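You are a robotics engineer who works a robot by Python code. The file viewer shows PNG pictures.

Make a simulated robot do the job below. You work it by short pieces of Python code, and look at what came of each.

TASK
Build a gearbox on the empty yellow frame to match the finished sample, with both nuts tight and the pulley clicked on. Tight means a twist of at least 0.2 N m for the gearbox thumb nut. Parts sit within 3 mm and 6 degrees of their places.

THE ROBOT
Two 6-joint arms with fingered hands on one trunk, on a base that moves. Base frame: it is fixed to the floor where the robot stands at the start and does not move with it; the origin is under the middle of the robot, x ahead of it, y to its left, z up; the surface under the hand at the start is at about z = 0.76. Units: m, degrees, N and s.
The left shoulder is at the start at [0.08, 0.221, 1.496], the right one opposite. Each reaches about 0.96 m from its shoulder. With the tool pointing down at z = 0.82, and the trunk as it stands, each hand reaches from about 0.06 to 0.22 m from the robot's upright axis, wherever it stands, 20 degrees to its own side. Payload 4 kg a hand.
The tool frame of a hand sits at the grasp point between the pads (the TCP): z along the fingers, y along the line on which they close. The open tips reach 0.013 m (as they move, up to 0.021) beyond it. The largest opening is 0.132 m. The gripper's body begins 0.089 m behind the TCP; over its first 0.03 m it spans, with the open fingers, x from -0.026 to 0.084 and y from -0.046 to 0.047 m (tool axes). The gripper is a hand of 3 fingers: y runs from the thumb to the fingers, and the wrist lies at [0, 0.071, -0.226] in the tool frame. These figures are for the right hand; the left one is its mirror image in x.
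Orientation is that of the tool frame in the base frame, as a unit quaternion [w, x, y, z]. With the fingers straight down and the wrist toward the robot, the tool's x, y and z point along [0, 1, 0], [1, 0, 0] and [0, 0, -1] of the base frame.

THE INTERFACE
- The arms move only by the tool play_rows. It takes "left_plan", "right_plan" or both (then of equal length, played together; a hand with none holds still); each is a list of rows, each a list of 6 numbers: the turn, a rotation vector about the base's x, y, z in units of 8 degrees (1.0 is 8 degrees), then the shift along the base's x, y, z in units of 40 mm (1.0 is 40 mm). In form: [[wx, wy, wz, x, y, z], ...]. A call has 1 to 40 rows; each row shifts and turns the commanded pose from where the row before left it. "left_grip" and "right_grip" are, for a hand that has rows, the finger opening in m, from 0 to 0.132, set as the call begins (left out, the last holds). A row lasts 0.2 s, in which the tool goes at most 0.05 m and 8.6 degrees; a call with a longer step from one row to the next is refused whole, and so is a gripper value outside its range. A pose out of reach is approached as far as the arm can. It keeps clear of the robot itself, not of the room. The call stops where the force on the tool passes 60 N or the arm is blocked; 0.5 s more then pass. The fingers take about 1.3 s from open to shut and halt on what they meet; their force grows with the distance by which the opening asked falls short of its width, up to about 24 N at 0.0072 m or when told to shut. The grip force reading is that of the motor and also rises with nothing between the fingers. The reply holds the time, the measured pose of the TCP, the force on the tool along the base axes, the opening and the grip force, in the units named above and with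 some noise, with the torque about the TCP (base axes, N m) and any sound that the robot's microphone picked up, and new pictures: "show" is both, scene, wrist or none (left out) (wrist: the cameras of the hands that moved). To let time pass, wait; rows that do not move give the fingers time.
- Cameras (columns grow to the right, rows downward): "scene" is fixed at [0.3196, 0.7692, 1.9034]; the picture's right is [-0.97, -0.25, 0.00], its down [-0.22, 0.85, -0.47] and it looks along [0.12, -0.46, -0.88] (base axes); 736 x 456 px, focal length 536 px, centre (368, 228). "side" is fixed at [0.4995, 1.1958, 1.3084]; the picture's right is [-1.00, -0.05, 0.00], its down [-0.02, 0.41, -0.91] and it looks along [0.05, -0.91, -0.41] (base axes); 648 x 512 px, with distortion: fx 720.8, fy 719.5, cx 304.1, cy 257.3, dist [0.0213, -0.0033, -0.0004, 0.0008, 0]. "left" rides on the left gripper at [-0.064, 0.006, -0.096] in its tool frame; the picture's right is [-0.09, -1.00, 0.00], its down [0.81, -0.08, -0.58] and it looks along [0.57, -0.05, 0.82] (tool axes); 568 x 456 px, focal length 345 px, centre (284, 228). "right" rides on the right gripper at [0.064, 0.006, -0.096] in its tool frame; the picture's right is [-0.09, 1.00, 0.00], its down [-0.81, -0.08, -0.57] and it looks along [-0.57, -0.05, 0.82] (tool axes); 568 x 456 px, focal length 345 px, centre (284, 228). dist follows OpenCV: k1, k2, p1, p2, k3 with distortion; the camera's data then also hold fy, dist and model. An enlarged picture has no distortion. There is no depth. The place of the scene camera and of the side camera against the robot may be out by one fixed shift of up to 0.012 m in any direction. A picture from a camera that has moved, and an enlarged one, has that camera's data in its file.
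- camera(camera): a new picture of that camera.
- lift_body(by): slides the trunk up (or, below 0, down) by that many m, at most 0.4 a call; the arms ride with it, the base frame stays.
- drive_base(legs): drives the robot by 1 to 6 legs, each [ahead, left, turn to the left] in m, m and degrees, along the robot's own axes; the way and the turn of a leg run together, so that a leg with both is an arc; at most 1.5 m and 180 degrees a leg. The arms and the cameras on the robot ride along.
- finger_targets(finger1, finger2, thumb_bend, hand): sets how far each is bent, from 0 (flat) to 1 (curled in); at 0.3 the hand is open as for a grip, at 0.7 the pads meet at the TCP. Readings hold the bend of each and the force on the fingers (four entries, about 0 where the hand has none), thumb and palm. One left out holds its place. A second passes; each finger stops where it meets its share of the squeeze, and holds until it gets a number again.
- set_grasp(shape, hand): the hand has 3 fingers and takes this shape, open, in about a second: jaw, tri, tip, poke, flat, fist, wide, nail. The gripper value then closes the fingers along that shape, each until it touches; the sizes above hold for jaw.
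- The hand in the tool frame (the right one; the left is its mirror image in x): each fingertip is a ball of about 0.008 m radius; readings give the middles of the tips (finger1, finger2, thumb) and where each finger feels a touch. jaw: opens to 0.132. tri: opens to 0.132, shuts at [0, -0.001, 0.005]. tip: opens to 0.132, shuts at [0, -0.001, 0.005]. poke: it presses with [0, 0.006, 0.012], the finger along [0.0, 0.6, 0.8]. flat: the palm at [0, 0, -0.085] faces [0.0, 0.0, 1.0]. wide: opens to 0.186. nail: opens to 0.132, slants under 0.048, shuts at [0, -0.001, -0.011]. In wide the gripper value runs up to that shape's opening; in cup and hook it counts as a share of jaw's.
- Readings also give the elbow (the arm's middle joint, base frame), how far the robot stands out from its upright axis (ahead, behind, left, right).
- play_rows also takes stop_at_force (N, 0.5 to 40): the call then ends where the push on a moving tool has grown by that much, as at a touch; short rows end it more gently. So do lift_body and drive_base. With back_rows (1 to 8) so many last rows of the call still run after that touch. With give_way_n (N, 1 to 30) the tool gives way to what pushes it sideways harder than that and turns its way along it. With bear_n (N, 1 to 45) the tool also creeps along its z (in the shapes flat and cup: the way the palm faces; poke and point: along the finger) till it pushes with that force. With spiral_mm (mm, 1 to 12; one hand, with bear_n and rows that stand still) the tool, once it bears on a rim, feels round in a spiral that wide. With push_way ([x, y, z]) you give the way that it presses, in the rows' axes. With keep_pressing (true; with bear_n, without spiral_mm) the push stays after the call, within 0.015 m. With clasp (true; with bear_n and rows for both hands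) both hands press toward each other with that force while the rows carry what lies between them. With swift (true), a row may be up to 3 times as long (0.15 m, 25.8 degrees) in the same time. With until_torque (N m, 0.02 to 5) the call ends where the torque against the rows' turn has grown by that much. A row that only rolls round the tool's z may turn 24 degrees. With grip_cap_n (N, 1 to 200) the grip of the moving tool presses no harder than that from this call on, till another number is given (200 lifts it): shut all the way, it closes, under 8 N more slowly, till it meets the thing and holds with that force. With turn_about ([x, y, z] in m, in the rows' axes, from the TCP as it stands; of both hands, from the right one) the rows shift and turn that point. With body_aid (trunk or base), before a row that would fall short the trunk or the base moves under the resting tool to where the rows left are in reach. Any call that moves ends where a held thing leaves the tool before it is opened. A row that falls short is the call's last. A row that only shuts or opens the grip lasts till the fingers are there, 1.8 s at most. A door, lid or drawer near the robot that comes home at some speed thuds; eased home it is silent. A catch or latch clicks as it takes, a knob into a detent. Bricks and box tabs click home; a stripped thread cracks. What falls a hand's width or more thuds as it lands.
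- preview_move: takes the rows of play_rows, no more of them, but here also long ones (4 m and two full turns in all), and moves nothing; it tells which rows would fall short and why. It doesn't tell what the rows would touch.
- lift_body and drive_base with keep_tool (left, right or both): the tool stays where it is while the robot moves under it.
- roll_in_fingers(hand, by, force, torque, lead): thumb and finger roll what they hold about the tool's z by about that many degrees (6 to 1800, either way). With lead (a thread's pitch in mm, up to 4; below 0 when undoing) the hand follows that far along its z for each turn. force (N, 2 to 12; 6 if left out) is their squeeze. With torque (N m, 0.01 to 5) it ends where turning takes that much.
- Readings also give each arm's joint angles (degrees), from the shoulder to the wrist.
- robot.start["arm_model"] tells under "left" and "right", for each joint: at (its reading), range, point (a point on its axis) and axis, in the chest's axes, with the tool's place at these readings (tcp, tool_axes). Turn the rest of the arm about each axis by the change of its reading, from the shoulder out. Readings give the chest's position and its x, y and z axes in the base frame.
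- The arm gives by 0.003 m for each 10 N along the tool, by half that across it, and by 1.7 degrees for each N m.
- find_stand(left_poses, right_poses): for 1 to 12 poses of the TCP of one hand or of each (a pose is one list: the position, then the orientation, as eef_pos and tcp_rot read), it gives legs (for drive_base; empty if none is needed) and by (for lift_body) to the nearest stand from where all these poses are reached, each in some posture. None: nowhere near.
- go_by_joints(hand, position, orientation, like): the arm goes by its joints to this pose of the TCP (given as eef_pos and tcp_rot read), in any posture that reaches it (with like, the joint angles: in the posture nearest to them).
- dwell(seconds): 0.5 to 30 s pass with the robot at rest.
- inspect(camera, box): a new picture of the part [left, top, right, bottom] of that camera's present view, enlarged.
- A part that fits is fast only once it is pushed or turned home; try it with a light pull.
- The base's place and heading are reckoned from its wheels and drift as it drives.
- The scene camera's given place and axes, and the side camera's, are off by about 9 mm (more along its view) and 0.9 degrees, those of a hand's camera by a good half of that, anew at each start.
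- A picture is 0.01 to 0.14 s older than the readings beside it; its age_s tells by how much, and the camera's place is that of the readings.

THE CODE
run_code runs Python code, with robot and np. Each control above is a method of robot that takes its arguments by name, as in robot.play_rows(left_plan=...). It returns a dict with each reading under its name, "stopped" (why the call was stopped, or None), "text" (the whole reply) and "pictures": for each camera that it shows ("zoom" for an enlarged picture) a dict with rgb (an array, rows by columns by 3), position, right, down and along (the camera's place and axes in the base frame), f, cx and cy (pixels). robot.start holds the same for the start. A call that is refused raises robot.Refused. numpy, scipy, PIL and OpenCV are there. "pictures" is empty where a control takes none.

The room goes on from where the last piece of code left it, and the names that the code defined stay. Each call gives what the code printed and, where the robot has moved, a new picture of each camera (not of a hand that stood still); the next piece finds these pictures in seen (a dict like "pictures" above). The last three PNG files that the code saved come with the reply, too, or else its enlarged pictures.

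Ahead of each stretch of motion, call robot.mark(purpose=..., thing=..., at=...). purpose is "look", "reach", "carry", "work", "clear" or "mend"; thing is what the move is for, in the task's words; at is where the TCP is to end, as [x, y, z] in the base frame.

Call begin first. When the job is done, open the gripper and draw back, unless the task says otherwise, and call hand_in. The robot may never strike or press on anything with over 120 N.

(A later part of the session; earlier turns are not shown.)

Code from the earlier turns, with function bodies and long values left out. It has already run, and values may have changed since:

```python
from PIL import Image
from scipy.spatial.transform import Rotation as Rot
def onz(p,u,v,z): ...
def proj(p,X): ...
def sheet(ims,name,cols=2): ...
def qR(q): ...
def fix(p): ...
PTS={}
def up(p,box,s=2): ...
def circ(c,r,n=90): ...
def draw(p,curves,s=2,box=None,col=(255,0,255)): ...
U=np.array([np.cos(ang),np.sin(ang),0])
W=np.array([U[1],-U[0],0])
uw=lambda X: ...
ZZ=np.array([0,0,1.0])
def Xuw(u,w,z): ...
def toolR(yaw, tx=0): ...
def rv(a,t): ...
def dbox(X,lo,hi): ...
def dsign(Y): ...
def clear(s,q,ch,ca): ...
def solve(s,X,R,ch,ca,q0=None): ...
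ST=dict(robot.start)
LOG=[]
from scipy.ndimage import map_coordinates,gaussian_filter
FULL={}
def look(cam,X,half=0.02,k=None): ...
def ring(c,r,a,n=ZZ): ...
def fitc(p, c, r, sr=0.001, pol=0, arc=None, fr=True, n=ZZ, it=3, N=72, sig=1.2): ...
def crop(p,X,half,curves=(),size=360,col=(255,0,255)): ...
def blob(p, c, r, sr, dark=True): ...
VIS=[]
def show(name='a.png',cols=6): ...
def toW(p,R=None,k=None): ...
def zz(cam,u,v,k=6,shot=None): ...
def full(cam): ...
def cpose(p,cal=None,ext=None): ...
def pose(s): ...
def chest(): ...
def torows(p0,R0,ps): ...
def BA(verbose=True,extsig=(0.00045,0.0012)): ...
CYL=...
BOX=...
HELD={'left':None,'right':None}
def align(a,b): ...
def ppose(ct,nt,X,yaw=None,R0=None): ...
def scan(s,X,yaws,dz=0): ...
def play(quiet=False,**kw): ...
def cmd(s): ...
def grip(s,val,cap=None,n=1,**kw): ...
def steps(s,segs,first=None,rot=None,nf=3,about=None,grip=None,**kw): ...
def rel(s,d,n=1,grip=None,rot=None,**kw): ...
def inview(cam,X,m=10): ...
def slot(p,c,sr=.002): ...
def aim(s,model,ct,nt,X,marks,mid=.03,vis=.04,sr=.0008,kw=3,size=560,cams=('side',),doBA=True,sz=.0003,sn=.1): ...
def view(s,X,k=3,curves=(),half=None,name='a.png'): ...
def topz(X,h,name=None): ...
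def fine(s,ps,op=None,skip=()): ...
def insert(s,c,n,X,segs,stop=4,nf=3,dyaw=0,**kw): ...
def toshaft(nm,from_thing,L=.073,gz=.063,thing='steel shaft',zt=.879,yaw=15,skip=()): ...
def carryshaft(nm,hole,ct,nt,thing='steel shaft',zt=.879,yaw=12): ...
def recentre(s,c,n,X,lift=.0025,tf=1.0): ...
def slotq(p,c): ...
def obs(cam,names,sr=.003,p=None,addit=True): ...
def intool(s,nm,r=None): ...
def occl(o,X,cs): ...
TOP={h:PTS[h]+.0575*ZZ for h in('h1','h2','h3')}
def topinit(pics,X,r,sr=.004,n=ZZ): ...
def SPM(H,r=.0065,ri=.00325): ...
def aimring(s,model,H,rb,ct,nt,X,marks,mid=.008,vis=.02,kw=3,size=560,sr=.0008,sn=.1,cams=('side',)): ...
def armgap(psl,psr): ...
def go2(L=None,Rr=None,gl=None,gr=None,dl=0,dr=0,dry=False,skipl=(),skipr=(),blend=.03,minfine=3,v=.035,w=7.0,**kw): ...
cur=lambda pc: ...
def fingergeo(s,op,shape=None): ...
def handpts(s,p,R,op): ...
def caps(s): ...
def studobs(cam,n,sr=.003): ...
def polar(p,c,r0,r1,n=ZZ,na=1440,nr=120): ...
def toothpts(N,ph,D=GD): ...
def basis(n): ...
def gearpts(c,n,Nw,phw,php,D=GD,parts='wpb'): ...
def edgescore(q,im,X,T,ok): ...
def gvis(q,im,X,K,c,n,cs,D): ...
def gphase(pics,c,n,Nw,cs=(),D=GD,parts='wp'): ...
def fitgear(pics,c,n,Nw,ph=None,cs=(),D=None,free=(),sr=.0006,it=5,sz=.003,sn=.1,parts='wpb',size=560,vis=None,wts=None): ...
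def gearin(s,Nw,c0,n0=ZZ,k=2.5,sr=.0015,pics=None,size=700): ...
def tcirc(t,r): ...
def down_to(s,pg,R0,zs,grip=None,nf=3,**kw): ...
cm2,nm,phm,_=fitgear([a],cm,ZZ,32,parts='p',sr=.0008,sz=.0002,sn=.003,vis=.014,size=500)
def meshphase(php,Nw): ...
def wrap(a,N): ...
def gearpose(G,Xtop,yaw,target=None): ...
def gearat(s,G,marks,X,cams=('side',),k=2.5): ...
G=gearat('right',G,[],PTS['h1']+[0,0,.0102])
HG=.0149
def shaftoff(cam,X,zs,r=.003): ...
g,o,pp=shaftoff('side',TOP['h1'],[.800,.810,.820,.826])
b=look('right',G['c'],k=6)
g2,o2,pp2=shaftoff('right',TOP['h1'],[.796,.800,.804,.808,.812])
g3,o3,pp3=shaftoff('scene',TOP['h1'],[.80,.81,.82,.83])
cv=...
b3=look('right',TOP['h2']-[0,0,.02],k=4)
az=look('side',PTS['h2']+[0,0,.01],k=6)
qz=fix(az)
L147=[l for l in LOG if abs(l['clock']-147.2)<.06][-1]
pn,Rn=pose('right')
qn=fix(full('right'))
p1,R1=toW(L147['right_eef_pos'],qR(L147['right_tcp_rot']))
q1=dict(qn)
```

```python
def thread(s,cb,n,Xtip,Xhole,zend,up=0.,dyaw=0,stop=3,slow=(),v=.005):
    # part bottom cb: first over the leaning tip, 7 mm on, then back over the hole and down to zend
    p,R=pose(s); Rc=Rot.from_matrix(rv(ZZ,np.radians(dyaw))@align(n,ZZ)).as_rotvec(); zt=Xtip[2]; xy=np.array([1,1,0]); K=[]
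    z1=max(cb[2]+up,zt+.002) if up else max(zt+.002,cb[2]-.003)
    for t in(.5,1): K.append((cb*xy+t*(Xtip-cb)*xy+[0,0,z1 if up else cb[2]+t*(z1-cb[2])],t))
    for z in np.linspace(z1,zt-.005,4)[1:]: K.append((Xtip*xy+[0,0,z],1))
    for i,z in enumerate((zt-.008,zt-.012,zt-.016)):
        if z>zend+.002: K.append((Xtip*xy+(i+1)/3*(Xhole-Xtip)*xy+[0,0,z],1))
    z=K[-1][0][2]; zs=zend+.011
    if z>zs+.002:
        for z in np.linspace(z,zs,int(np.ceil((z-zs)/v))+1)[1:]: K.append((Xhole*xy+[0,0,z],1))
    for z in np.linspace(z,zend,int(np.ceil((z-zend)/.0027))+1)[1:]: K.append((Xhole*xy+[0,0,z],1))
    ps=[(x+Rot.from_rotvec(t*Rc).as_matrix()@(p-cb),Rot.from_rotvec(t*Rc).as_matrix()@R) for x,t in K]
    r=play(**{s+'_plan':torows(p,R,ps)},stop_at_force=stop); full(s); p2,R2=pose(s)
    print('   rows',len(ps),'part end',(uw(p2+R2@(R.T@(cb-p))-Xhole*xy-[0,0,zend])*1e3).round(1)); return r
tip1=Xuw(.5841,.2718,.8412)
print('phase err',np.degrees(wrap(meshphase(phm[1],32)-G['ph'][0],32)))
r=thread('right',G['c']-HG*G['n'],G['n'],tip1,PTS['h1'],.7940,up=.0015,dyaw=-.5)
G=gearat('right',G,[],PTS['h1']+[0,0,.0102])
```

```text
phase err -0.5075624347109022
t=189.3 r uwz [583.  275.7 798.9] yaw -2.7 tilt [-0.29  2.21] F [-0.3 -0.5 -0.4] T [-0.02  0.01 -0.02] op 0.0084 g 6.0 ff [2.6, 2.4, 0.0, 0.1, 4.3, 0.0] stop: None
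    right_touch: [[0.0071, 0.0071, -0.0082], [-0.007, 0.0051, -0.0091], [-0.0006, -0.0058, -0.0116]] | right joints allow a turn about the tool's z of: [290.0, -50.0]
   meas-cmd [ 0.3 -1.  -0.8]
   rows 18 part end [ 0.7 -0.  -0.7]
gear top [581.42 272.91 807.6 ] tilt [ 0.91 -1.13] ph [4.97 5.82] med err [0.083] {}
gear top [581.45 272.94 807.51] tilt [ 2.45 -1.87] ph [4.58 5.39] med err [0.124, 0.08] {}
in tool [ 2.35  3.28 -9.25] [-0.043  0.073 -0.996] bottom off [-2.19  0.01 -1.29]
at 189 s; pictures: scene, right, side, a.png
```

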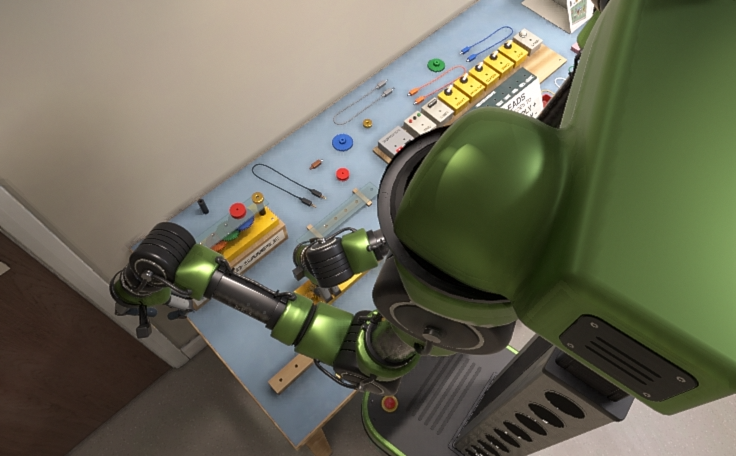

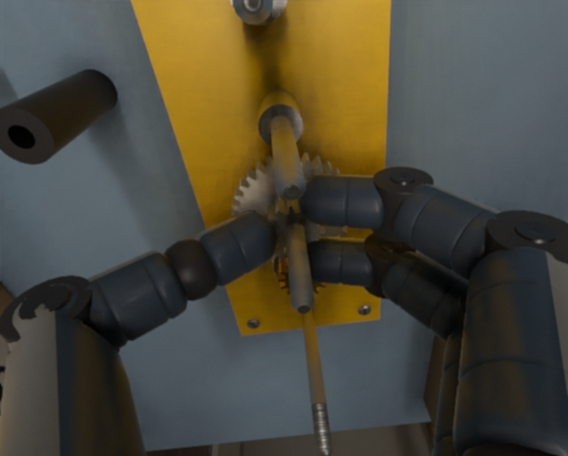

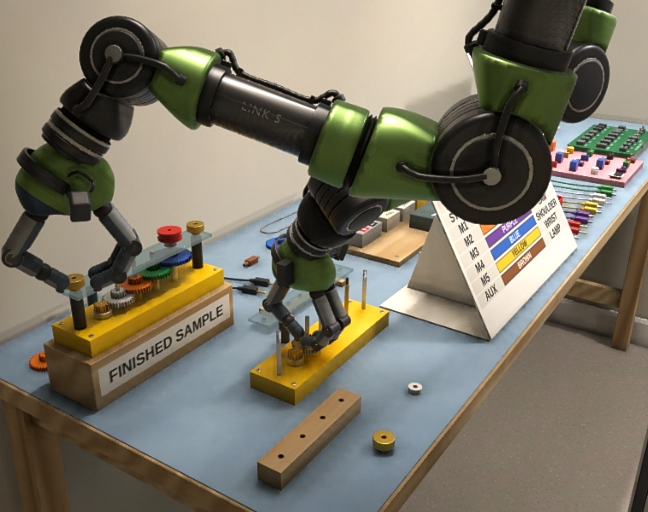

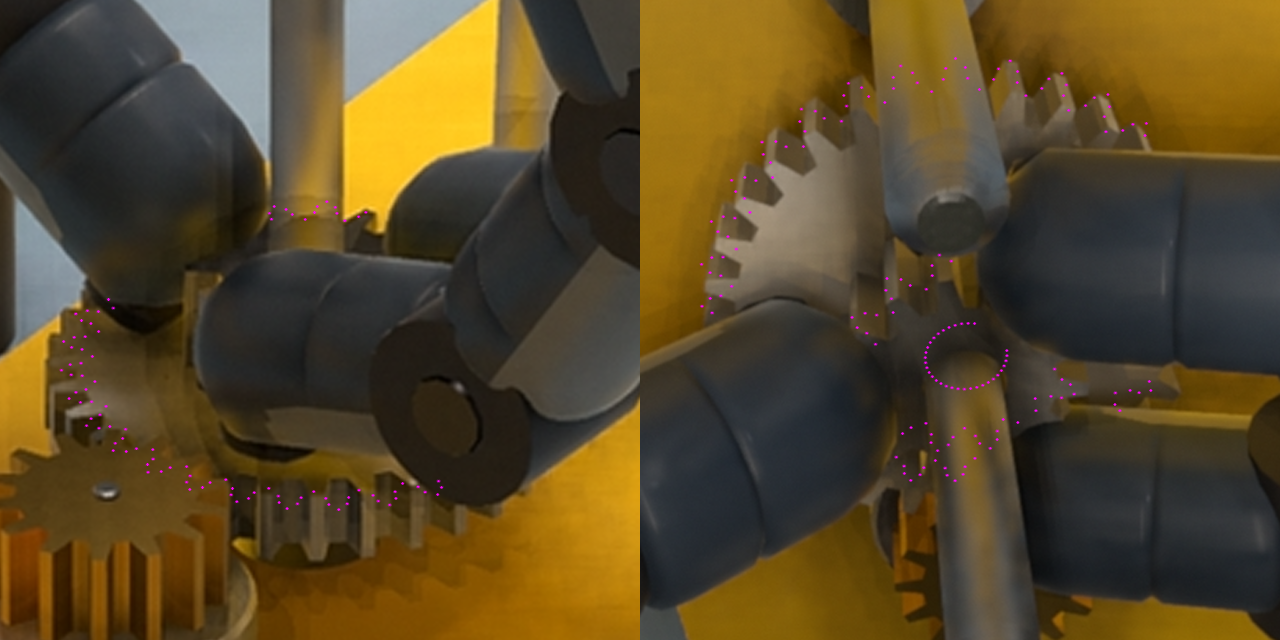

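```python
CYL['whiteW']=(PTS['h1']+[0,0,.0162],.021); CYL['whiteP']=(PTS['h1']+[0,0,.0252],.0098)
for dz in(-.10,-.14,-.17):
    print('--- dz',dz)
    scan('left',PTS['orange']*[1,1,0]+[0,0,.762],range(40,100,10),dz)
    scan('left',PTS['spX']*[1,1,0]+[0,0,.78],range(0,100,15),dz)
    scan('left',PTS['sl1']*[1,1,0]+[0,0,.80],range(30,100,15),dz)
    scan('left',TOP['h2']+[0,0,.01],range(0,40,10),dz);scan('left',TOP['h2']-[0,0,.035],range(0,40,10),dz)
    scan('left',TOP['h4']+[0,0,.035],range(-10,30,10),dz);scan('left',TOP['h4']-[0,0,.045],range(-10,30,10),dz)
    scan('right',PTS['green']*[1,1,0]+[0,0,.762],range(-90,-50,10),dz)
    scan('right',PTS['green']*[1,1,0]+[0,0,.93],range(-90,-50,10),dz)
```

```text
--- dz -0.1
left [778. 580. 762.] -0.1 40:J4 35 J6 -41 J7 -133 sample -2 | 50:J4 29 J6 -44 J7 -119 sample -10 | 60:J4 18 J6 -47 J7 -103 sample -11 | 70:XJ4 17 J6 -53 J7 -94 sample -13 | 80:XJ4 10 J6 -57 J7 -84 sample -22 | 90:XJ4 7 J6 -63 J7 -76 sample -22
left [580. 570. 780.] -0.1 0:XJ4 56 J6 -44 J7 -172 sample -4 | 15:J4 54 J6 -47 J7 -149 sample -3 | 30:J4 50 J6 -53 J7 -129 sample -0 | 45:J4 45 J6 -60 J7 -111 sample -1 | 60:J4 36 J6 -67 J7 -95 sample -11 | 75:J4 14 J6 -69 J7 -76 sample -17 | 90:XJ4 28 J6 -83 J7 -71 sample -22
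left [647. 632. 800.] -0.1 30:J4 25 J6 -41 J7 -130 wall 10 | 45:XJ4 17 J6 -47 J7 -110 wall 16 | 60:XJ4 5 J6 -52 J7 -92 wall 27 | 75:XJ4 7 J6 -63 J7 -81 sample 15 | 90:XJ4 8 J6 -73 J7 -71 sample 1
left [552. 274. 851.] -0.1 0:J4 123 J6 -67 J7 -161 col 27 | 10:J4 123 J6 -70 J7 -149 col 30 | 20:J4 122 J6 -75 J7 -138 col 33 | 30:J4 120 J6 -81 J7 -128 col 35
left [552. 274. 806.] -0.1 0:J4 116 J6 -59 J7 -160 col 27 | 10:J4 115 J6 -63 J7 -146 col 30 | 20:J4 115 J6 -68 J7 -134 col 33 | 30:J4 113 J6 -74 J7 -124 col 35
left [482. 274. 892.] -0.1 -10:J4 126 J6 -75 J7 -162 col 40 | 0:J4 125 J6 -78 J7 -151 col 42 | 10:J4 124 J6 -82 J7 -141 col 44 | 20:J4 123 J6 -88 J7 -132 col 46
left [482. 274. 812.] -0.1 -10:J4 114 J6 -61 J7 -159 col 40 | 0:J4 113 J6 -65 J7 -146 col 42 | 10:J4 112 J6 -70 J7 -134 sign 42 | 20:J4 111 J6 -76 J7 -124 sign 31
right [-131.  577.  762.] -0.1 -90:XJ4 18 J6 -55 J7 -92 wall 66 | -80:J4 23 J6 -50 J7 -103 sign 61 | -70:J4 32 J6 -47 J7 -117 sign 33 | -60:J4 37 J6 -43 J7 -131 sign 18
right [-131.  577.  930.] -0.1 -90:J4 64 J6 -84 J7 -117 sign 23 | -80:J4 68 J6 -79 J7 -127 sign 13 | -70:J4 70 J6 -75 J7 -136 sign 6 | -60:J4 73 J6 -72 J7 -147 sign 1
--- dz -0.14
left [778. 580. 762.] -0.14 40:J4 49 J6 -50 J7 -140 sample -2 | 50:J4 45 J6 -54 J7 -127 sample -10 | 60:J4 41 J6 -58 J7 -115 sample -11 | 70:J4 35 J6 -62 J7 -103 sample -11 | 80:J4 24 J6 -65 J7 -91 sample -11 | 90:XJ4 18 J6 -69 J7 -81 sample -14
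left [580. 570. 780.] -0.14 0:XJ4 64 J6 -51 J7 -172 sample -4 | 15:J4 63 J6 -54 J7 -152 sample -3 | 30:J4 60 J6 -60 J7 -133 sample -0 | 45:J4 55 J6 -67 J7 -117 sample -1 | 60:J4 49 J6 -74 J7 -102 sample -11 | 75:J4 40 J6 -81 J7 -87 sample -17 | 90:J4 25 J6 -85 J7 -71 sample -18
left [647. 632. 800.] -0.14 30:J4 42 J6 -51 J7 -138 wall 10 | 45:J4 35 J6 -57 J7 -119 wall 10 | 60:J4 16 J6 -59 J7 -97 wall 10 | 75:XJ4 29 J6 -74 J7 -91 sample 25 | 90:XJ4 2 J6 -73 J7 -71 sample 13
left [552. 274. 851.] -0.14 0:J4 129 J6 -74 J7 -163 col 27 | 10:J4 128 J6 -77 J7 -152 col 30 | 20:J4 127 J6 -82 J7 -141 col 33 | 30:J4 126 J6 -87 J7 -132 col 36
left [552. 274. 806.] -0.14 0:J4 122 J6 -66 J7 -161 col 27 | 10:J4 122 J6 -69 J7 -149 col 30 | 20:J4 121 J6 -74 J7 -137 col 33 | 30:J4 120 J6 -80 J7 -127 col 35
left [482. 274. 892.] -0.14 -10:J4 131 J6 -82 J7 -164 col 42 | 0:J4 130 J6 -85 J7 -153 col 44 | 10:J4 129 J6 -89 J7 -144 col 46 | 20:J4 128 J6 -94 J7 -135 col 48
left [482. 274. 812.] -0.14 -10:J4 120 J6 -68 J7 -160 col 40 | 0:J4 120 J6 -71 J7 -148 col 42 | 10:J4 119 J6 -76 J7 -138 sign 42 | 20:J4 117 J6 -82 J7 -128 sign 30
right [-131.  577.  762.] -0.14 -90:J4 36 J6 -65 J7 -102 sign 5 | -80:J4 42 J6 -60 J7 -113 sign -15 | -70:J4 47 J6 -56 J7 -124 sign -29 | -60:J4 50 J6 -52 J7 -137 sign -36
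right [-131.  577.  930.] -0.14 -90:J4 69 J6 -89 J7 -120 sign -9 | -80:J4 72 J6 -84 J7 -130 sign -20 | -70:J4 75 J6 -80 J7 -139 sign -28 | -60:J4 77 J6 -77 J7 -149 sign -34
--- dz -0.17
left [778. 580. 762.] -0.17 40:J4 56 J6 -55 J7 -143 sample -2 | 50:J4 53 J6 -59 J7 -130 sample -10 | 60:J4 49 J6 -64 J7 -119 sample -11 | 70:J4 45 J6 -68 J7 -108 sample -11 | 80:J4 38 J6 -72 J7 -98 sample -11 | 90:J4 29 J6 -76 J7 -87 sample -11
left [580. 570. 780.] -0.17 0:XJ4 70 J6 -57 J7 -172 sample -4 | 15:J4 68 J6 -59 J7 -154 sample -3 | 30:J4 66 J6 -64 J7 -136 sample -0 | 45:J4 61 J6 -71 J7 -120 sample -1 | 60:J4 56 J6 -78 J7 -105 sample -11 | 75:J4 48 J6 -86 J7 -91 sample -17 | 90:J4 38 J6 -92 J7 -77 sample -18
left [647. 632. 800.] -0.17 30:J4 49 J6 -57 J7 -141 wall 10 | 45:J4 44 J6 -62 J7 -123 wall 10 | 60:J4 34 J6 -68 J7 -106 wall 10 | 75:XJ4 12 J6 -69 J7 -86 wall 12 | 90:XJ4 27 J6 -85 J7 -80 sample 21
left [552. 274. 851.] -0.17 0:J4 133 J6 -79 J7 -164 col 28 | 10:J4 132 J6 -82 J7 -153 col 32 | 20:J4 131 J6 -87 J7 -144 col 35 | 30:J4 130 J6 -92 J7 -135 col 38
left [552. 274. 806.] -0.17 0:J4 127 J6 -71 J7 -162 col 27 | 10:J4 126 J6 -74 J7 -151 col 30 | 20:J4 125 J6 -79 J7 -140 col 33 | 30:J4 124 J6 -85 J7 -130 col 35
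left [482. 274. 892.] -0.17 -10:J4 134 J6 -88 J7 -165 col 46 | 0:J4 134 J6 -90 J7 -155 col 48 | 10:J4 132 J6 -94 J7 -147 col 50 | 20:J4 131 J6 -99 J7 -138 col 53
left [482. 274. 812.] -0.17 -10:J4 125 J6 -73 J7 -162 col 40 | 0:J4 124 J6 -76 J7 -150 col 42 | 10:J4 123 J6 -81 J7 -140 sign 41 | 20:J4 121 J6 -86 J7 -131 sign 29
right [-131.  577.  762.] -0.17 -90:J4 46 J6 -70 J7 -106 sign -37 | -80:J4 51 J6 -66 J7 -117 sign -54 | -70:J4 54 J6 -61 J7 -128 sign -64 | -60:J4 57 J6 -57 J7 -140 sign -66
right [-131.  577.  930.] -0.17 -90:J4 72 J6 -92 J7 -123 sign -29 | -80:J4 75 J6 -88 J7 -132 sign -41 | -70:J4 78 J6 -84 J7 -141 sign -50 | -60:J4 80 J6 -81 J7 -151 sign -57
at 189 s; pictures: none, as the robot has not moved
```

```python
print([round(l['chest position'][2],3) for l in LOG if 'chest position' in l][-60:])
for X in[(-.13,.577,1.0),(-.13,.577,1.06),(-.13,.577,1.12),(-.2,.58,1.0),(-.2,.58,1.06)]:
    scan('right',Xuw(*X),(-100,-90,-80),-.12)
def leanR(yaw,du=0,dw=0):
    # wrist leans by du deg toward +U and dw deg toward the wall
    n=ZZ+np.tan(np.radians(du))*U+np.tan(np.radians(dw))*W; return align(ZZ,n/np.linalg.norm(n))@toolR(yaw)
def fineat(s,p,R,op,skip=(),shape=None):
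    old=ST[s+'_shape']; ST[s+'_shape']=shape or old; C,r=handpts(s,p,R,op); ST[s+'_shape']=old; Y=np.stack([C@U,C@W,C[:,2]],1); d={'sign':(dsign(Y)-r).min(),'wall':(.683-Y[:,1]-r).min()}
    for k,(X,rr) in CYL.items(): d[k]=(np.hypot(np.maximum(np.linalg.norm(C[:,:2]-X[:2],axis=1)-rr,0),np.maximum(C[:,2]-X[2],0))-r).min()
    for k,(lo,hi) in BOX.items(): d[k]=(dbox(Y,np.array(lo),np.array(hi))-r).min()
    return {k:round(v*1e3) for k,v in sorted(d.items(),key=lambda kv:kv[1]) if k not in skip}
def trypose(s,X,R,op,dz,skip=(),shape=None,ct=(0,.002,0),lab=''):
    p=X-R@np.array(ct); ch,ca=chest(); q,ok=solve(s,p,R,ch+dz*ZZ,ca); c=clear(s,q,ch+dz*ZZ,ca); f=fineat(s,p,R,op,skip,shape)
    print(lab,'' if ok else 'X','J4 %.0f J6 %.0f J7 %.0f'%(q[3],q[5],q[6]),{k:round(v*1e3) for k,v in c.items() if v<.05},dict(list(f.items())[:3]))
for y in(20,30,40,45,50,60,70): trypose('left',PTS['orange']*[1,1,0]+[0,0,.763],toolR(y),.021,-.12,lab='orange %d'%y)
for sh in('nail','tip'):
  for y in(5,15,30,45):
    for dw in(0,6): trypose('left',PTS['spX']*[1,1,0]+[0,0,.783],leanR(y,0,dw),.02,-.12,skip=('spX',),shape=sh,ct=(0,.004,-.011 if sh=='nail' else .005),lab='spX %s %d %d'%(sh,y,dw))
```

```text
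[1.493, 1.493, 1.493, 1.493, 1.493, 1.492, 1.492, 1.492, 1.492, 1.492, 1.493, 1.493, 1.492, 1.492, 1.492, 1.494, 1.494, 1.493, 1.493, 1.493, 1.493, 1.493, 1.493, 1.493, 1.493, 1.493, 1.493, 1.493, 1.493, 1.493, 1.493, 1.492, 1.492, 1.492, 1.492, 1.492, 1.492, 1.492, 1.492, 1.492, 1.493, 1.493, 1.492, 1.492, 1.492, 1.493, 1.493, 1.493, 1.493, 1.493, 1.493, 1.493, 1.493, 1.493, 1.493, 1.493, 1.493, 1.493, 1.493, 1.493]
right [-130.  577. 1000.] -0.12 -100:J4 70 J6 -99 J7 -116 sign 34 | -90:J4 74 J6 -94 J7 -124 sign 22 | -80:J4 77 J6 -90 J7 -133 sign 12
right [-130.  577. 1060.] -0.12 -100:J4 74 J6 -104 J7 -121 wall 40 | -90:J4 77 J6 -100 J7 -129 sign 45 | -80:J4 80 J6 -97 J7 -137 sign 35
right [-130.  577. 1120.] -0.12 -100:J4 75 J6 -109 J7 -125 wall 39 | -90:J4 79 J6 -106 J7 -133 wall 51 | -80:J4 82 J6 -102 J7 -141 wall 63
right [-200.  580. 1000.] -0.12 -100:J4 58 J6 -91 J7 -116 wall 37 | -90:J4 62 J6 -87 J7 -126 wall 49 | -80:J4 65 J6 -83 J7 -135 sign 43
right [-200.  580. 1060.] -0.12 -100:J4 62 J6 -97 J7 -121 wall 36 | -90:J4 66 J6 -93 J7 -130 wall 48 | -80:J4 69 J6 -89 J7 -139 wall 61
orange 20  J4 46 J6 -40 J7 -169 {'sample': 8} {'sampleBase': -3, 'sampleGears': 18, 'sampleTop': 20}
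orange 30  J4 44 J6 -42 J7 -152 {'sample': 8} {'sampleBase': -2, 'sampleGears': 19, 'sampleTop': 21}
orange 40  J4 42 J6 -46 J7 -137 {'sample': 0} {'sampleBase': 1, 'sampleGears': 17, 'sampleTop': 24}
orange 45  J4 40 J6 -47 J7 -130 {'sample': -5} {'sampleBase': 3, 'sampleGears': 16, 'sampleTop': 18}
orange 50  J4 38 J6 -49 J7 -123 {'sample': -9} {'sampleBase': 1, 'sampleTop': 12, 'sampleGears': 17}
orange 60  J4 33 J6 -54 J7 -111 {'sample': -10} {'sampleBase': -2, 'sampleTop': 3, 'SnutL': 14}
orange 70  J4 23 J6 -57 J7 -98 {'sample': -10} {'sampleBase': -2, 'sampleTop': -2, 'SnutL': 5}
spX nail 5 0  J4 57 J6 -46 J7 -165 {'sample': 0} {'sampleBase': -9, 'sampleGears': 1, 'sampleTop': 14}
spX nail 5 6  J4 50 J6 -50 J7 -166 {'sample': 5} {'sampleBase': -5, 'sampleGears': 5, 'sampleTop': 18}
spX nail 15 0  J4 56 J6 -49 J7 -150 {'sample': 0} {'sampleBase': -10, 'sampleGears': 2, 'sampleTop': 13}
spX nail 15 6  J4 48 J6 -52 J7 -152 {'sample': 6} {'sampleBase': -6, 'sampleGears': 6, 'sampleTop': 17}
spX nail 30 0  J4 52 J6 -54 J7 -130 {'sample': 3} {'sampleBase': -9, 'sampleGears': 7, 'sampleTop': 14}
spX nail 30 6  J4 44 J6 -57 J7 -132 {'sample': 8} {'sampleBase': -5, 'sampleGears': 16, 'sl1': 18}
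spX nail 45 0  J4 47 J6 -61 J7 -113 {'sample': -1} {'sampleGears': -8, 'sampleBase': -4, 'Sred': 5}
spX nail 45 6  J4 37 J6 -62 J7 -115 {'sample': 6} {'sampleBase': 0, 'sampleGears': 3, 'sl1': 13}
spX tip 5 0  J4 60 J6 -49 J7 -166 {'sample': 0} {'sampleBase': -1, 'sampleGears': 9, 'sampleTop': 22}
spX tip 5 6  J4 53 J6 -53 J7 -167 {'sample': 7} {'sampleBase': 4, 'sampleGears': 14, 'sampleTop': 27}
spX tip 15 0  J4 59 J6 -52 J7 -151 {'sample': 0} {'sampleBase': -2, 'sampleGears': 8, 'sampleTop': 21}
spX tip 15 6  J4 52 J6 -55 J7 -153 {'sample': 7} {'sampleBase': 3, 'sampleGears': 14, 'sampleTop': 26}
spX tip 30 0  J4 56 J6 -57 J7 -132 {'sample': 3} {'sampleBase': -2, 'sampleGears': 7, 'sampleTop': 20}
spX tip 30 6  J4 48 J6 -59 J7 -134 {'sample': 10} {'sampleBase': 3, 'sampleGears': 19, 'sampleTop': 26}
spX tip 45 0  J4 52 J6 -64 J7 -115 {'sample': 2} {'sampleGears': -8, 'sampleBase': 1, 'Sred': 5}
spX tip 45 6  J4 42 J6 -65 J7 -117 {'sample': 13} {'sampleGears': 4, 'sampleBase': 7, 'Sred': 17}
at 189 s; pictures: none, as the robot has not moved
```

```python
pl,Rl=pose('left'); a=look('side',pl+Rl@[-.01,0,-.07],k=3.2); qa=fix(a)
C,r=handpts('left',pl,Rl,.018)
def sph(q,c,r):
    d=c-q['position']; d/=np.linalg.norm(d); e1=np.cross(d,ZZ);e1/=np.linalg.norm(e1);e2=np.cross(d,e1); an=np.linspace(0,2*np.pi,50); return c+r*(np.cos(an)[:,None]*e1+np.sin(an)[:,None]*e2)
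qc=fix(full('left')); o=qc['position']; hb=.010
box=[o+qc['right']*x*hb+qc['down']*y*hb-qc['along']*z for z in(.002,.022) for x,y in((1,1),(1,-1),(-1,-1),(-1,1),(1,1))]
im1=draw(a,[sph(qa,c_,r_) for c_,r_ in zip(C,r)],s=1.3) if False else draw(a,[sph(qa,c_,r_) for c_,r_ in zip(C,r)],s=2)
a2=look('side',o,k=6); im2=draw(a2,[np.array(box[:5]),np.array(box[5:]),o],s=2,box=[180,120,470,400])
sheet([im1],'a.png'); sheet([im2],'b.png'); print(Rl.T@(o-pl)*1e3)
```

```text
[-63.732    5.9147 -96.4368]
at 189 s; pictures: b.png
```

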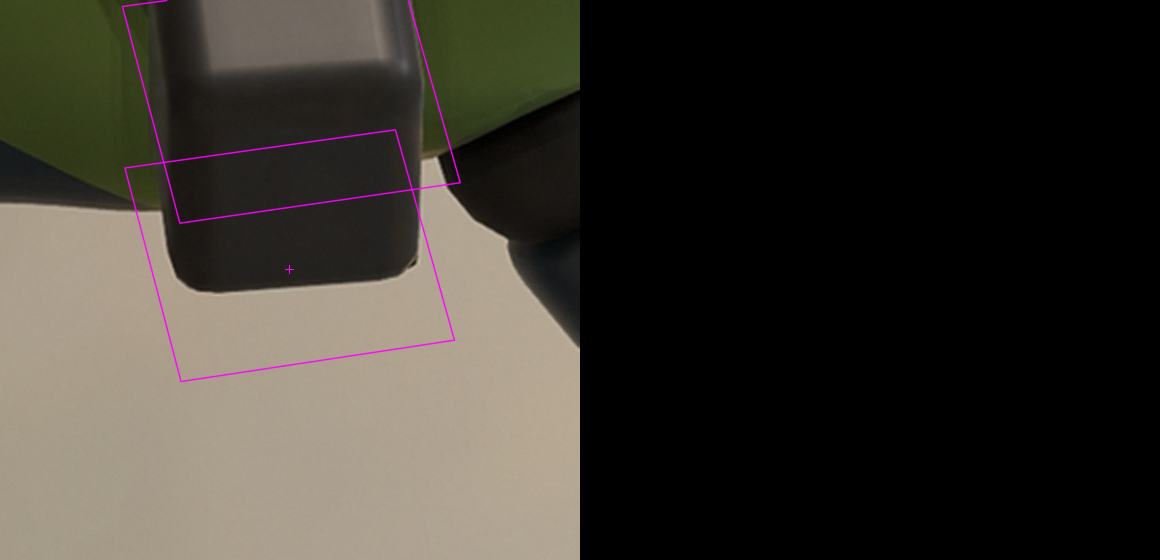

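```python
sheet([im1],'a.png',1)
qs=fix(full('scene')); a=look('scene',PTS['spX'],k=6); print(uw(PTS['spX']))
sheet([draw(a,[circ(PTS['spX'],.0065),circ(PTS['sl1'],.008),np.array([Xuw(.547,.519,z) for z in(.76,.83)]+[Xuw(.812,.519,.83)])],s=1.0 and 1)],'b.png',1)
```

```text
[0.5799 0.5705 0.79  ]
at 189 s; pictures: a.png, b.png
```

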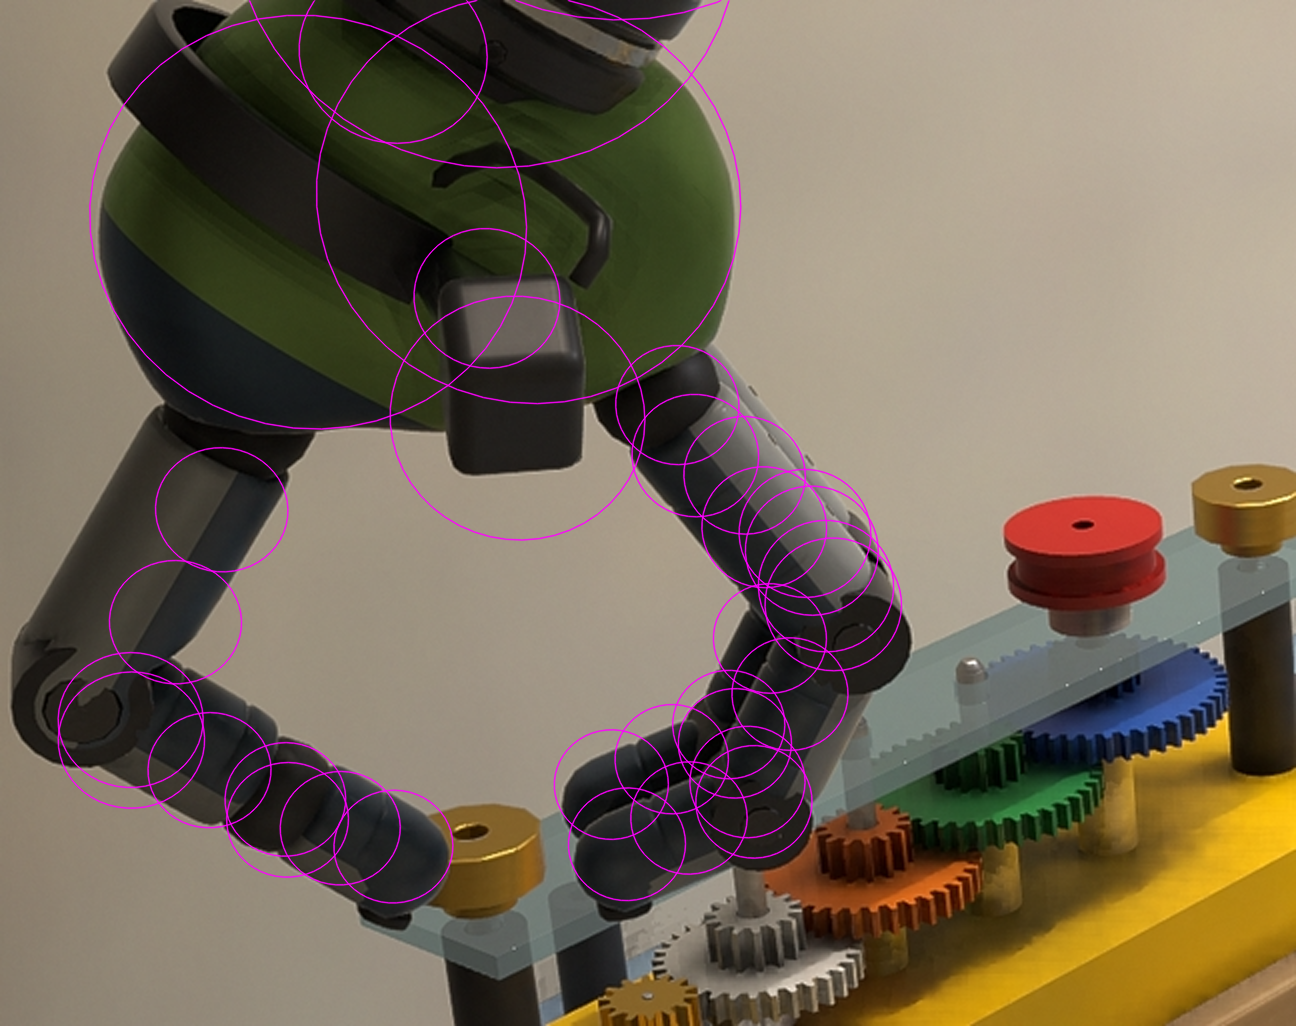

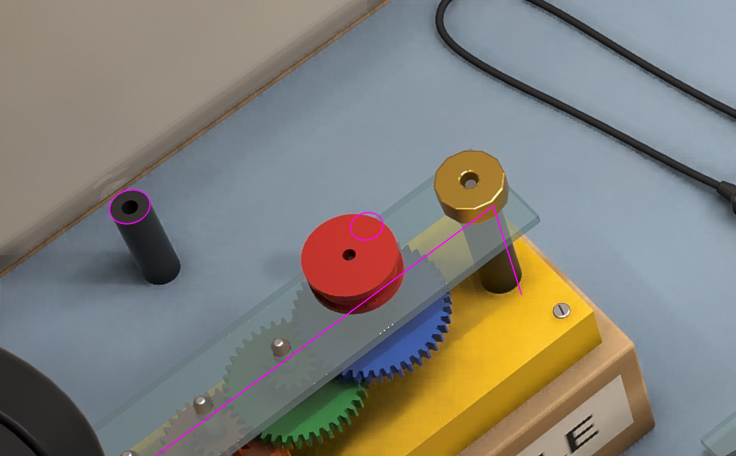

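```python
def handpts(s,p,R,op):
    C=[];r=[]
    for i,(t,j,k,b) in enumerate(fingergeo(s,op)):
        if ST[s+'_shape']=='nail' and op<.055: k=k+([0,.001,0] if i<2 else [0,-.007,-.003])
        for v,rr in((t,.009),((t+j)/2,.009),((j+k)/2,.009),(k*.67+b*.33,.0095),(k*.33+b*.67,.0095)): C.append(p+R@v);r.append(rr)
        for dx in(-.004,.004):
            C.append(p+R@(k+[dx,0,0]));r.append(.0105); C.append(p+R@(j+[dx,0,0]));r.append(.009)
    sg=-1 if s=='left' else 1
    for v,rr in(([0,.016,-.115],.031),([0,-.016,-.115],.031),([sg*.072,.007,-.111],.0145),([sg*.045,.006,-.115],.01),([-sg*.036,0,-.13],.014),([0,.015,-.158],.036),([0,.035,-.183],.04)): C.append(p+R@np.array(v));r.append(rr)
    if HELD[s] is not None:
        for v,rr in HELD[s]: C.append(p+R@np.array(v));r.append(rr)
    return np.array(C),np.array(r)
for y in(40,45,50,55,60): trypose('left',PTS['orange']*[1,1,0]+[0,0,.763],toolR(y),.021,-.12,lab='orange %d'%y)
HELD['right']=None
pr,Rr_=cmd('right')
Rw=[(pr+[0,0,.06],Rr_),(pr+[0,0,.095],Rr_),(Xuw(.50,.37,.96),toolR(-12)),(Xuw(.36,.48,1.02),toolR(-30)),(Xuw(.10,.53,1.09),toolR(-55)),(Xuw(-.19,.58,1.13),toolR(-80))]
Xo=PTS['orange']*[1,1,0]; Ro=toolR(50)
Lw=[(Xuw(.85,.48,.99),toolR(52)),(Xo+.004*W+[0,0,.975],Ro)]
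P=go2(Lw,Rw,dl=16,dry=True,skipr=('h1s','whiteP','whiteW','spSs'),gr=.02)
ch,ca=chest()
for s,(p,R) in(('left',Lw[-1]),('right',Rw[-1])):
    q,ok=solve(s,p,R,ch,ca); print(s,{k:round(v*1e3) for k,v in clear(s,q,ch-.12*ZZ,ca).items()},dict(list(fineat(s,p-.12*ZZ,R,.02).items())[:3]))
```

```text
orange 40  J4 42 J6 -46 J7 -137 {'sample': 0} {'sampleBase': 0, 'sampleGears': 16, 'sampleTop': 23}
orange 45  J4 40 J6 -47 J7 -130 {'sample': -5} {'sampleBase': 2, 'sampleGears': 15, 'sampleTop': 20}
orange 50  J4 38 J6 -49 J7 -123 {'sample': -9} {'sampleBase': 5, 'sampleTop': 15, 'sampleGears': 16}
orange 55  J4 36 J6 -52 J7 -117 {'sample': -10} {'sampleBase': 6, 'sampleTop': 9, 'sampleGears': 18}
orange 60  J4 33 J6 -54 J7 -111 {'sample': -10} {'sampleTop': 5, 'sampleBase': 6, 'SnutL': 16}
left 10 rows; unreachable [] clear {'sign': (0.252, 7), 'sample': (0.089, 5), 'wall': (0.058, 9), 'col': (0.122, 0)} 
   q end [  -1.   35.    0.   60.  -27.  -65. -134.] J4min 60 J6 -74..-65 |J7|max 150
   near (mm,row): {'wall': (47, 9), 'SnutL': (66, 6), 'sampleTop': (74, 6), 'sampleGears': (93, 9), 'sampleBase': (128, 7)}
right 31 rows; unreachable [] clear {'sign': (0.061, 19), 'sample': (0.102, 5), 'wall': (0.061, 30), 'col': (0.083, 2)} 
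   q end [  40.   45.    0.   68.  -30.  -85. -135.] J4min 68 J6 -96..-70 |J7|max 141
   near (mm,row): {'motor': (8, 0), 'h2s': (14, 1), 'motorB': (15, 0), 'spMs': (15, 0), 'sl2': (32, 0)}
   rows 31 gap between arms (0.045, 2)
   ok every row is in reach
left 
left {'sign': 204, 'sample': 22, 'wall': 58, 'col': 163} {'sampleGears': 19, 'sampleBase': 25, 'sampleTop': 31}
right {'sign': 41, 'sample': 471, 'wall': 61, 'col': 188} {'wall': 54, 'rig': 206, 'sign2': 259}
at 189 s; pictures: scene, side
```

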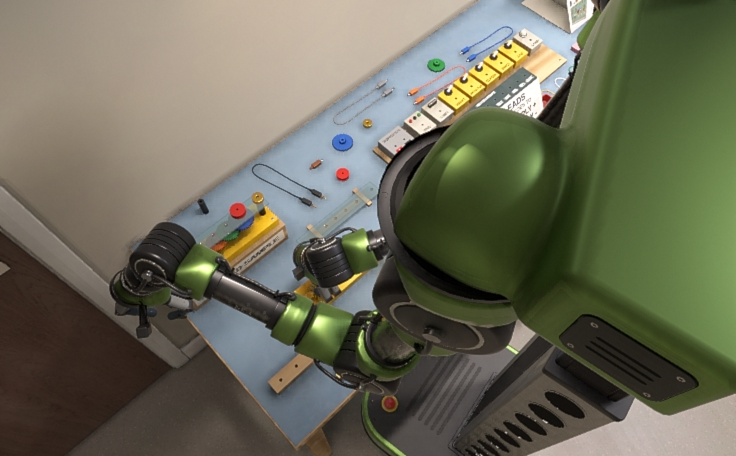

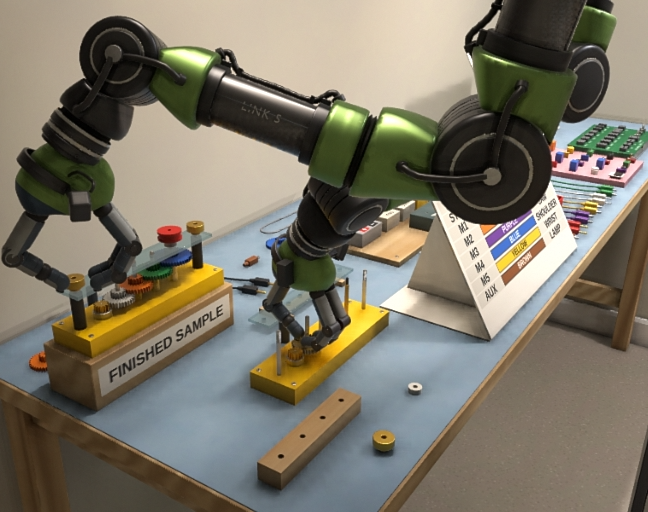

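```python
def tipobs(cam,h,X0=None,sr=.003,r=.0013):
    X0=TOP[h] if X0 is None else X0; pp=look(cam,X0,k=6); q=fix(pp); g=np.arange(-sr,sr+1e-9,.0002); im=gaussian_filter(pp['rgb'].astype(float),(1,1,0)); a=np.linspace(0,2*np.pi,24,endpoint=False)
    C=np.array([X0+[x,y,0] for x in g for y in g])
    def sm(rr,dz=0):
        uv=proj(q,(C[:,None]+ring([0,0,dz],rr,a)[None]).reshape(-1,3))-.5; return np.stack([map_coordinates(im[...,j],[uv[:,1],uv[:,0]],order=1,mode='nearest') for j in range(3)],-1).reshape(len(C),-1,3)
    d=lambda A,B:np.sqrt(np.linalg.norm(A-B,axis=-1)).mean(1)
    sc=d(sm(r*.8),sm(r*1.2))-d(sm(r*.8),sm(r*.3)); c=C[sc.argmax()]; c,r2,e,sh=fitc(pp,c,r,.0003)
    VIS.append(crop(pp,c,.006,[circ(c,r2),c],240)); print(cam,h,'tip vs hole',(uw(c-PTS[h])*1e3).round(2)[:2],'r %.2f'%(r2*1e3),e,sh); return c
obs('right',['scFL','scBL','sl2'],.003); VIS.clear(); BA(verbose=False)
t2r=tipobs('right','h2'); show('b.png')
robot.mark(purpose='clear',thing='white gear',at=[float(x) for x in pr+[0,0,.095]])
grip('right',.0205)
robot.mark(purpose='reach',thing='orange gear (left hand); green gear next (right hand)',at=[float(x) for x in Xo+[0,0,.763]])
go2(Lw,Rw,dl=16,skipr=('h1s','whiteP','whiteW','spSs'),gl=.0212)
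a=look('side',PTS['h1']+[0,0,.02],k=6); cw,nw,phw,_=fitgear([a],PTS['h1']+[0,0,.025],ZZ,32,parts='wp',sr=.001,sz=.002,sn=.05,size=640)
cm2,nm,phm,_=fitgear([a],cm2,ZZ,32,parts='p',sr=.0008,sz=.0002,sn=.003,vis=.014,size=400); print('mesh err',np.degrees(wrap(meshphase(phm[1],32)-phw[0],32)))
sheet([VIS[0],a],'a.png'); VIS.clear()
```

```text
right scFL off [-0.56  0.11] r 2.60 0 1 
right scBL off [-0.42 -0.09] r 2.60 0 1 
right sl2 off [ 0.14 -0.21] r 3.33 0.02 1.0 
right h2 tip vs hole [-1.34 -1.22] r 1.59 0.02 0.93
t=190.8 r uwz [582.9 275.7 798.8] yaw -2.7 tilt [-0.29  2.21] F [0.1 1.  0. ] T [-0.02  0.04  0.01] op 0.0209 g 0.0 ff [0.0, 0.0, 0.0, 0.1, 0.1, 0.1] stop: None
    left_mean force: [0.01, -0.12, 0.04] | right_mean force: [0.03, -0.32, 0.3] | right joints allow a turn about the tool's z of: [290.0, -50.0]
   meas-cmd [ 0.1 -0.8 -0.7]
   tips [[11.7, 18.1, -10.7], [-12.0, 17.5, -11.2], [0.0, -19.4, -12.4]]
left 10 rows; unreachable [] clear {'sign': (0.252, 7), 'sample': (0.089, 5), 'wall': (0.058, 9), 'col': (0.122, 0)} 
   q end [  -1.   35.    0.   60.  -27.  -65. -134.] J4min 60 J6 -74..-65 |J7|max 150
   near (mm,row): {'wall': (47, 9), 'SnutL': (66, 6), 'sampleTop': (74, 6), 'sampleGears': (92, 9), 'sampleBase': (128, 7)}
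right 31 rows; unreachable [] clear {'sign': (0.061, 19), 'sample': (0.102, 5), 'wall': (0.061, 30), 'col': (0.083, 2)} 
   q end [  40.   45.    0.   68.  -30.  -85. -135.] J4min 68 J6 -96..-70 |J7|max 141
   near (mm,row): {'motor': (9, 0), 'h2s': (14, 1), 'motorB': (15, 0), 'spMs': (15, 0), 'sl2': (32, 0)}
   rows 31 gap between arms (0.045, 2)
t=198.5 l uwz [777.4 582.9 975. ] yaw 50.2 tilt [-0.36 -0.18] F [ 0.7 -0.4 -0.3] T [ 0.02 -0.01 -0.02] op 0.0208 g 0.0 ff [0.0, 0.0, 0.0, 0.0, 0.0, 0.1] stop: None
t=198.5 r uwz [-189.5  580.9 1129.1] yaw -79.9 tilt [-0.24  0.05] F [-0.3  0.1  0.1] T [-0.   -0.04 -0.01] op 0.0208 g 0.1 ff [0.1, 0.0, 0.1, 0.0, 0.0, 0.0] stop: None
    left joints allow a turn about the tool's z of: [30.0, -60.0] | right joints allow a turn about the tool's z of: [70.0, -30.0]
   meas-cmd [-0.8 -0.8 -0. ]
   meas-cmd [ 0.5  0.8 -0.9]
    left miss [0.3 0.5 0.1] q [-0.8, 33.4, 0.0, 63.1, -27.7, -66.4, -134.3] elbow [0.67  0.192 1.199]
    right miss [ 0.2  0.8 -1.3] q [40.6, 44.8, 0.0, 69.1, -28.9, -85.8, -135.9] elbow [0.049 0.282 1.252]
gear top [584.01 272.64 809.29] tilt [ 0.02 -0.09] ph [3.27 1.63] med err [0.025] {}
gear top [612.3  272.56 802.1 ] tilt [-0.  0.] ph [0.   5.92] med err [0.033] {}
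mesh err -0.2399114273913439
at 199 s; pictures: scene, right, left, side, b.png, a.png
```

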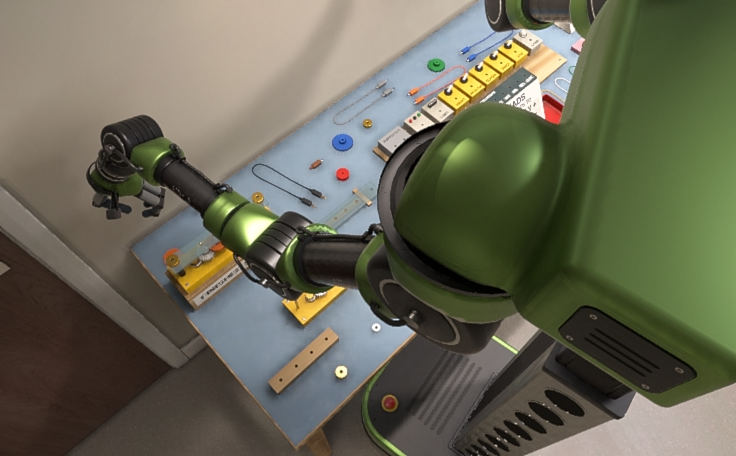

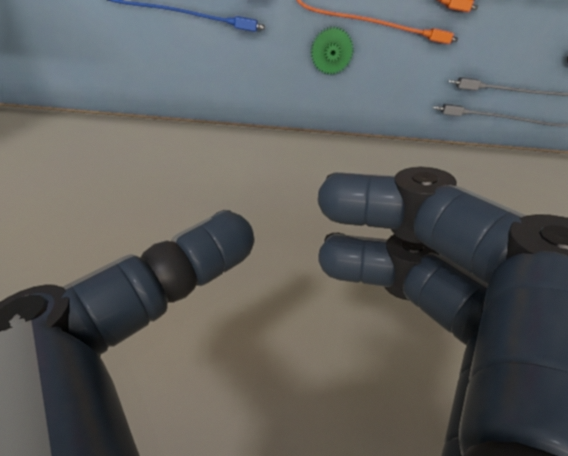

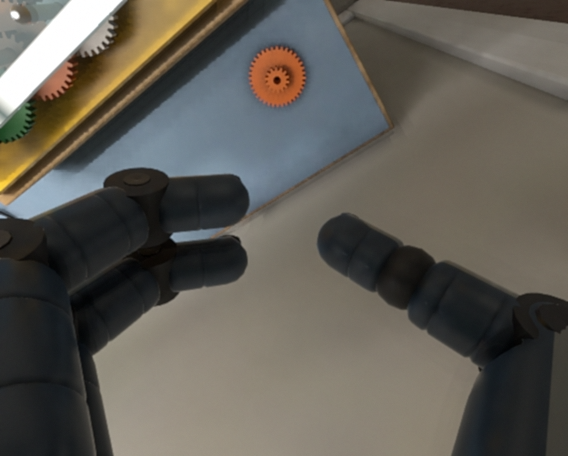

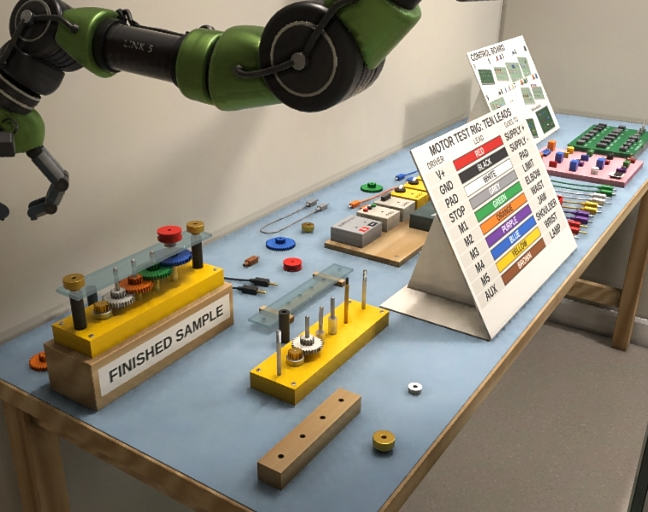

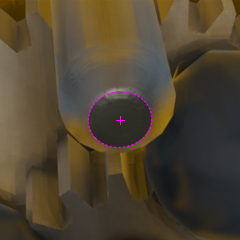

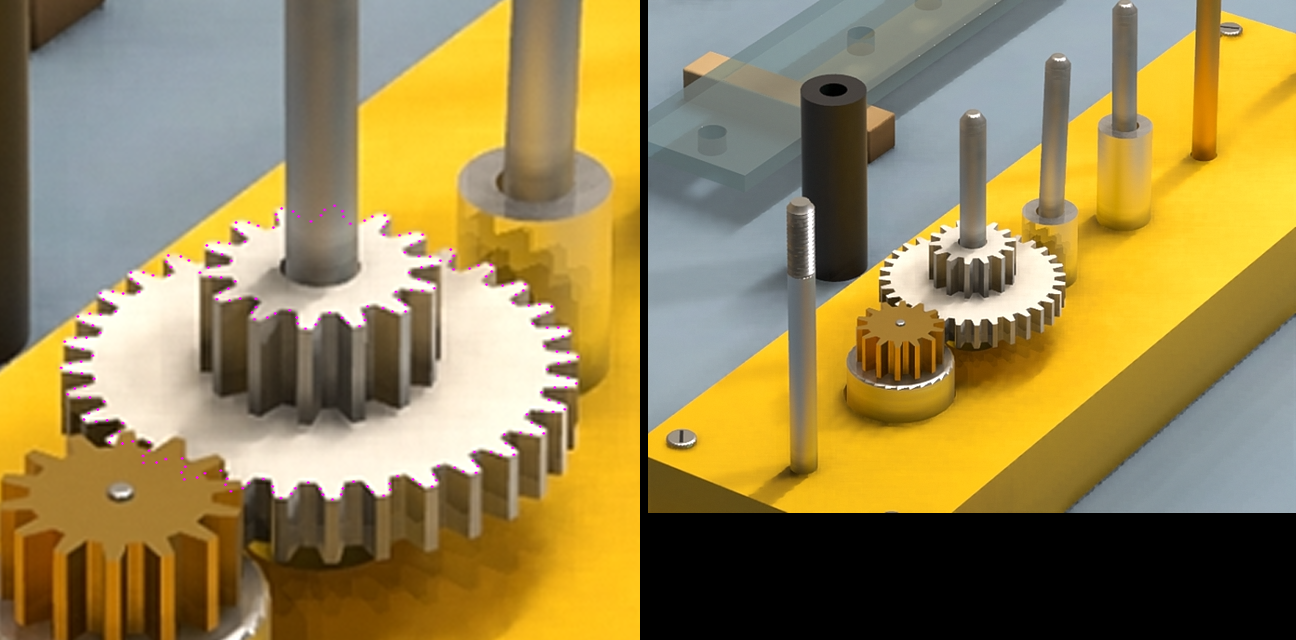

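```python
PH={'h1':phw.copy()}
for h in('h1','h2','h3'): tipobs('side',h,r=.0015)
tipobs('side','h4',r=.0012); studobs('side','studL',.002); studobs('side','studR',.002); show('b.png')
b=look('left',PTS['orange']-[0,0,.005],k=6); cb=blob(b,PTS['orange']*[1,1,0]+[0,0,.7742],.0032,.006)
co,no,pho,_=fitgear([b],cb,ZZ,36,sr=.0012,it=6,size=456,sz=.001)
b2=look('left',Xuw(.76,.52,.83),k=2)
ed=lambda u0,u1,w,z:np.array([Xuw(u0,w,z),Xuw(u1,w,z)])
sheet([VIS[0],draw(b2,[ed(.65,.812,.519,.83),ed(.65,.812,.519,.7594),ed(.65,.803,.514,.854)],s=2)],'a.png'); VIS.clear()
sheet([draw(b2,[ed(.65,.812,.519,.83),ed(.65,.812,.519,.7594),ed(.65,.803,.514,.854)],s=2)],'a.png',1)
```

```text
side h1 tip vs hole [ 0.04 -0.47] r 1.37 0.073 0.83
side h2 tip vs hole [-1.68 -1.74] r 1.39 0.065 0.83
side h3 tip vs hole [ 1.21 -0.14] r 1.38 0.072 0.93
side h4 tip vs hole [-0.13 -0.43] r 1.39 0.094 0.85
side studL off [-0.32  0.15] r 1.98 0.064 0.88
DROPPED
side studR off [-0.31 -0.06] r 1.94 0.04 0.83
gear top [777.48 579.27 775.61] tilt [-0.32  0.18] ph [5.71 8.59] med err [0.01] {}
at 199 s; pictures: b.png, a.png
```

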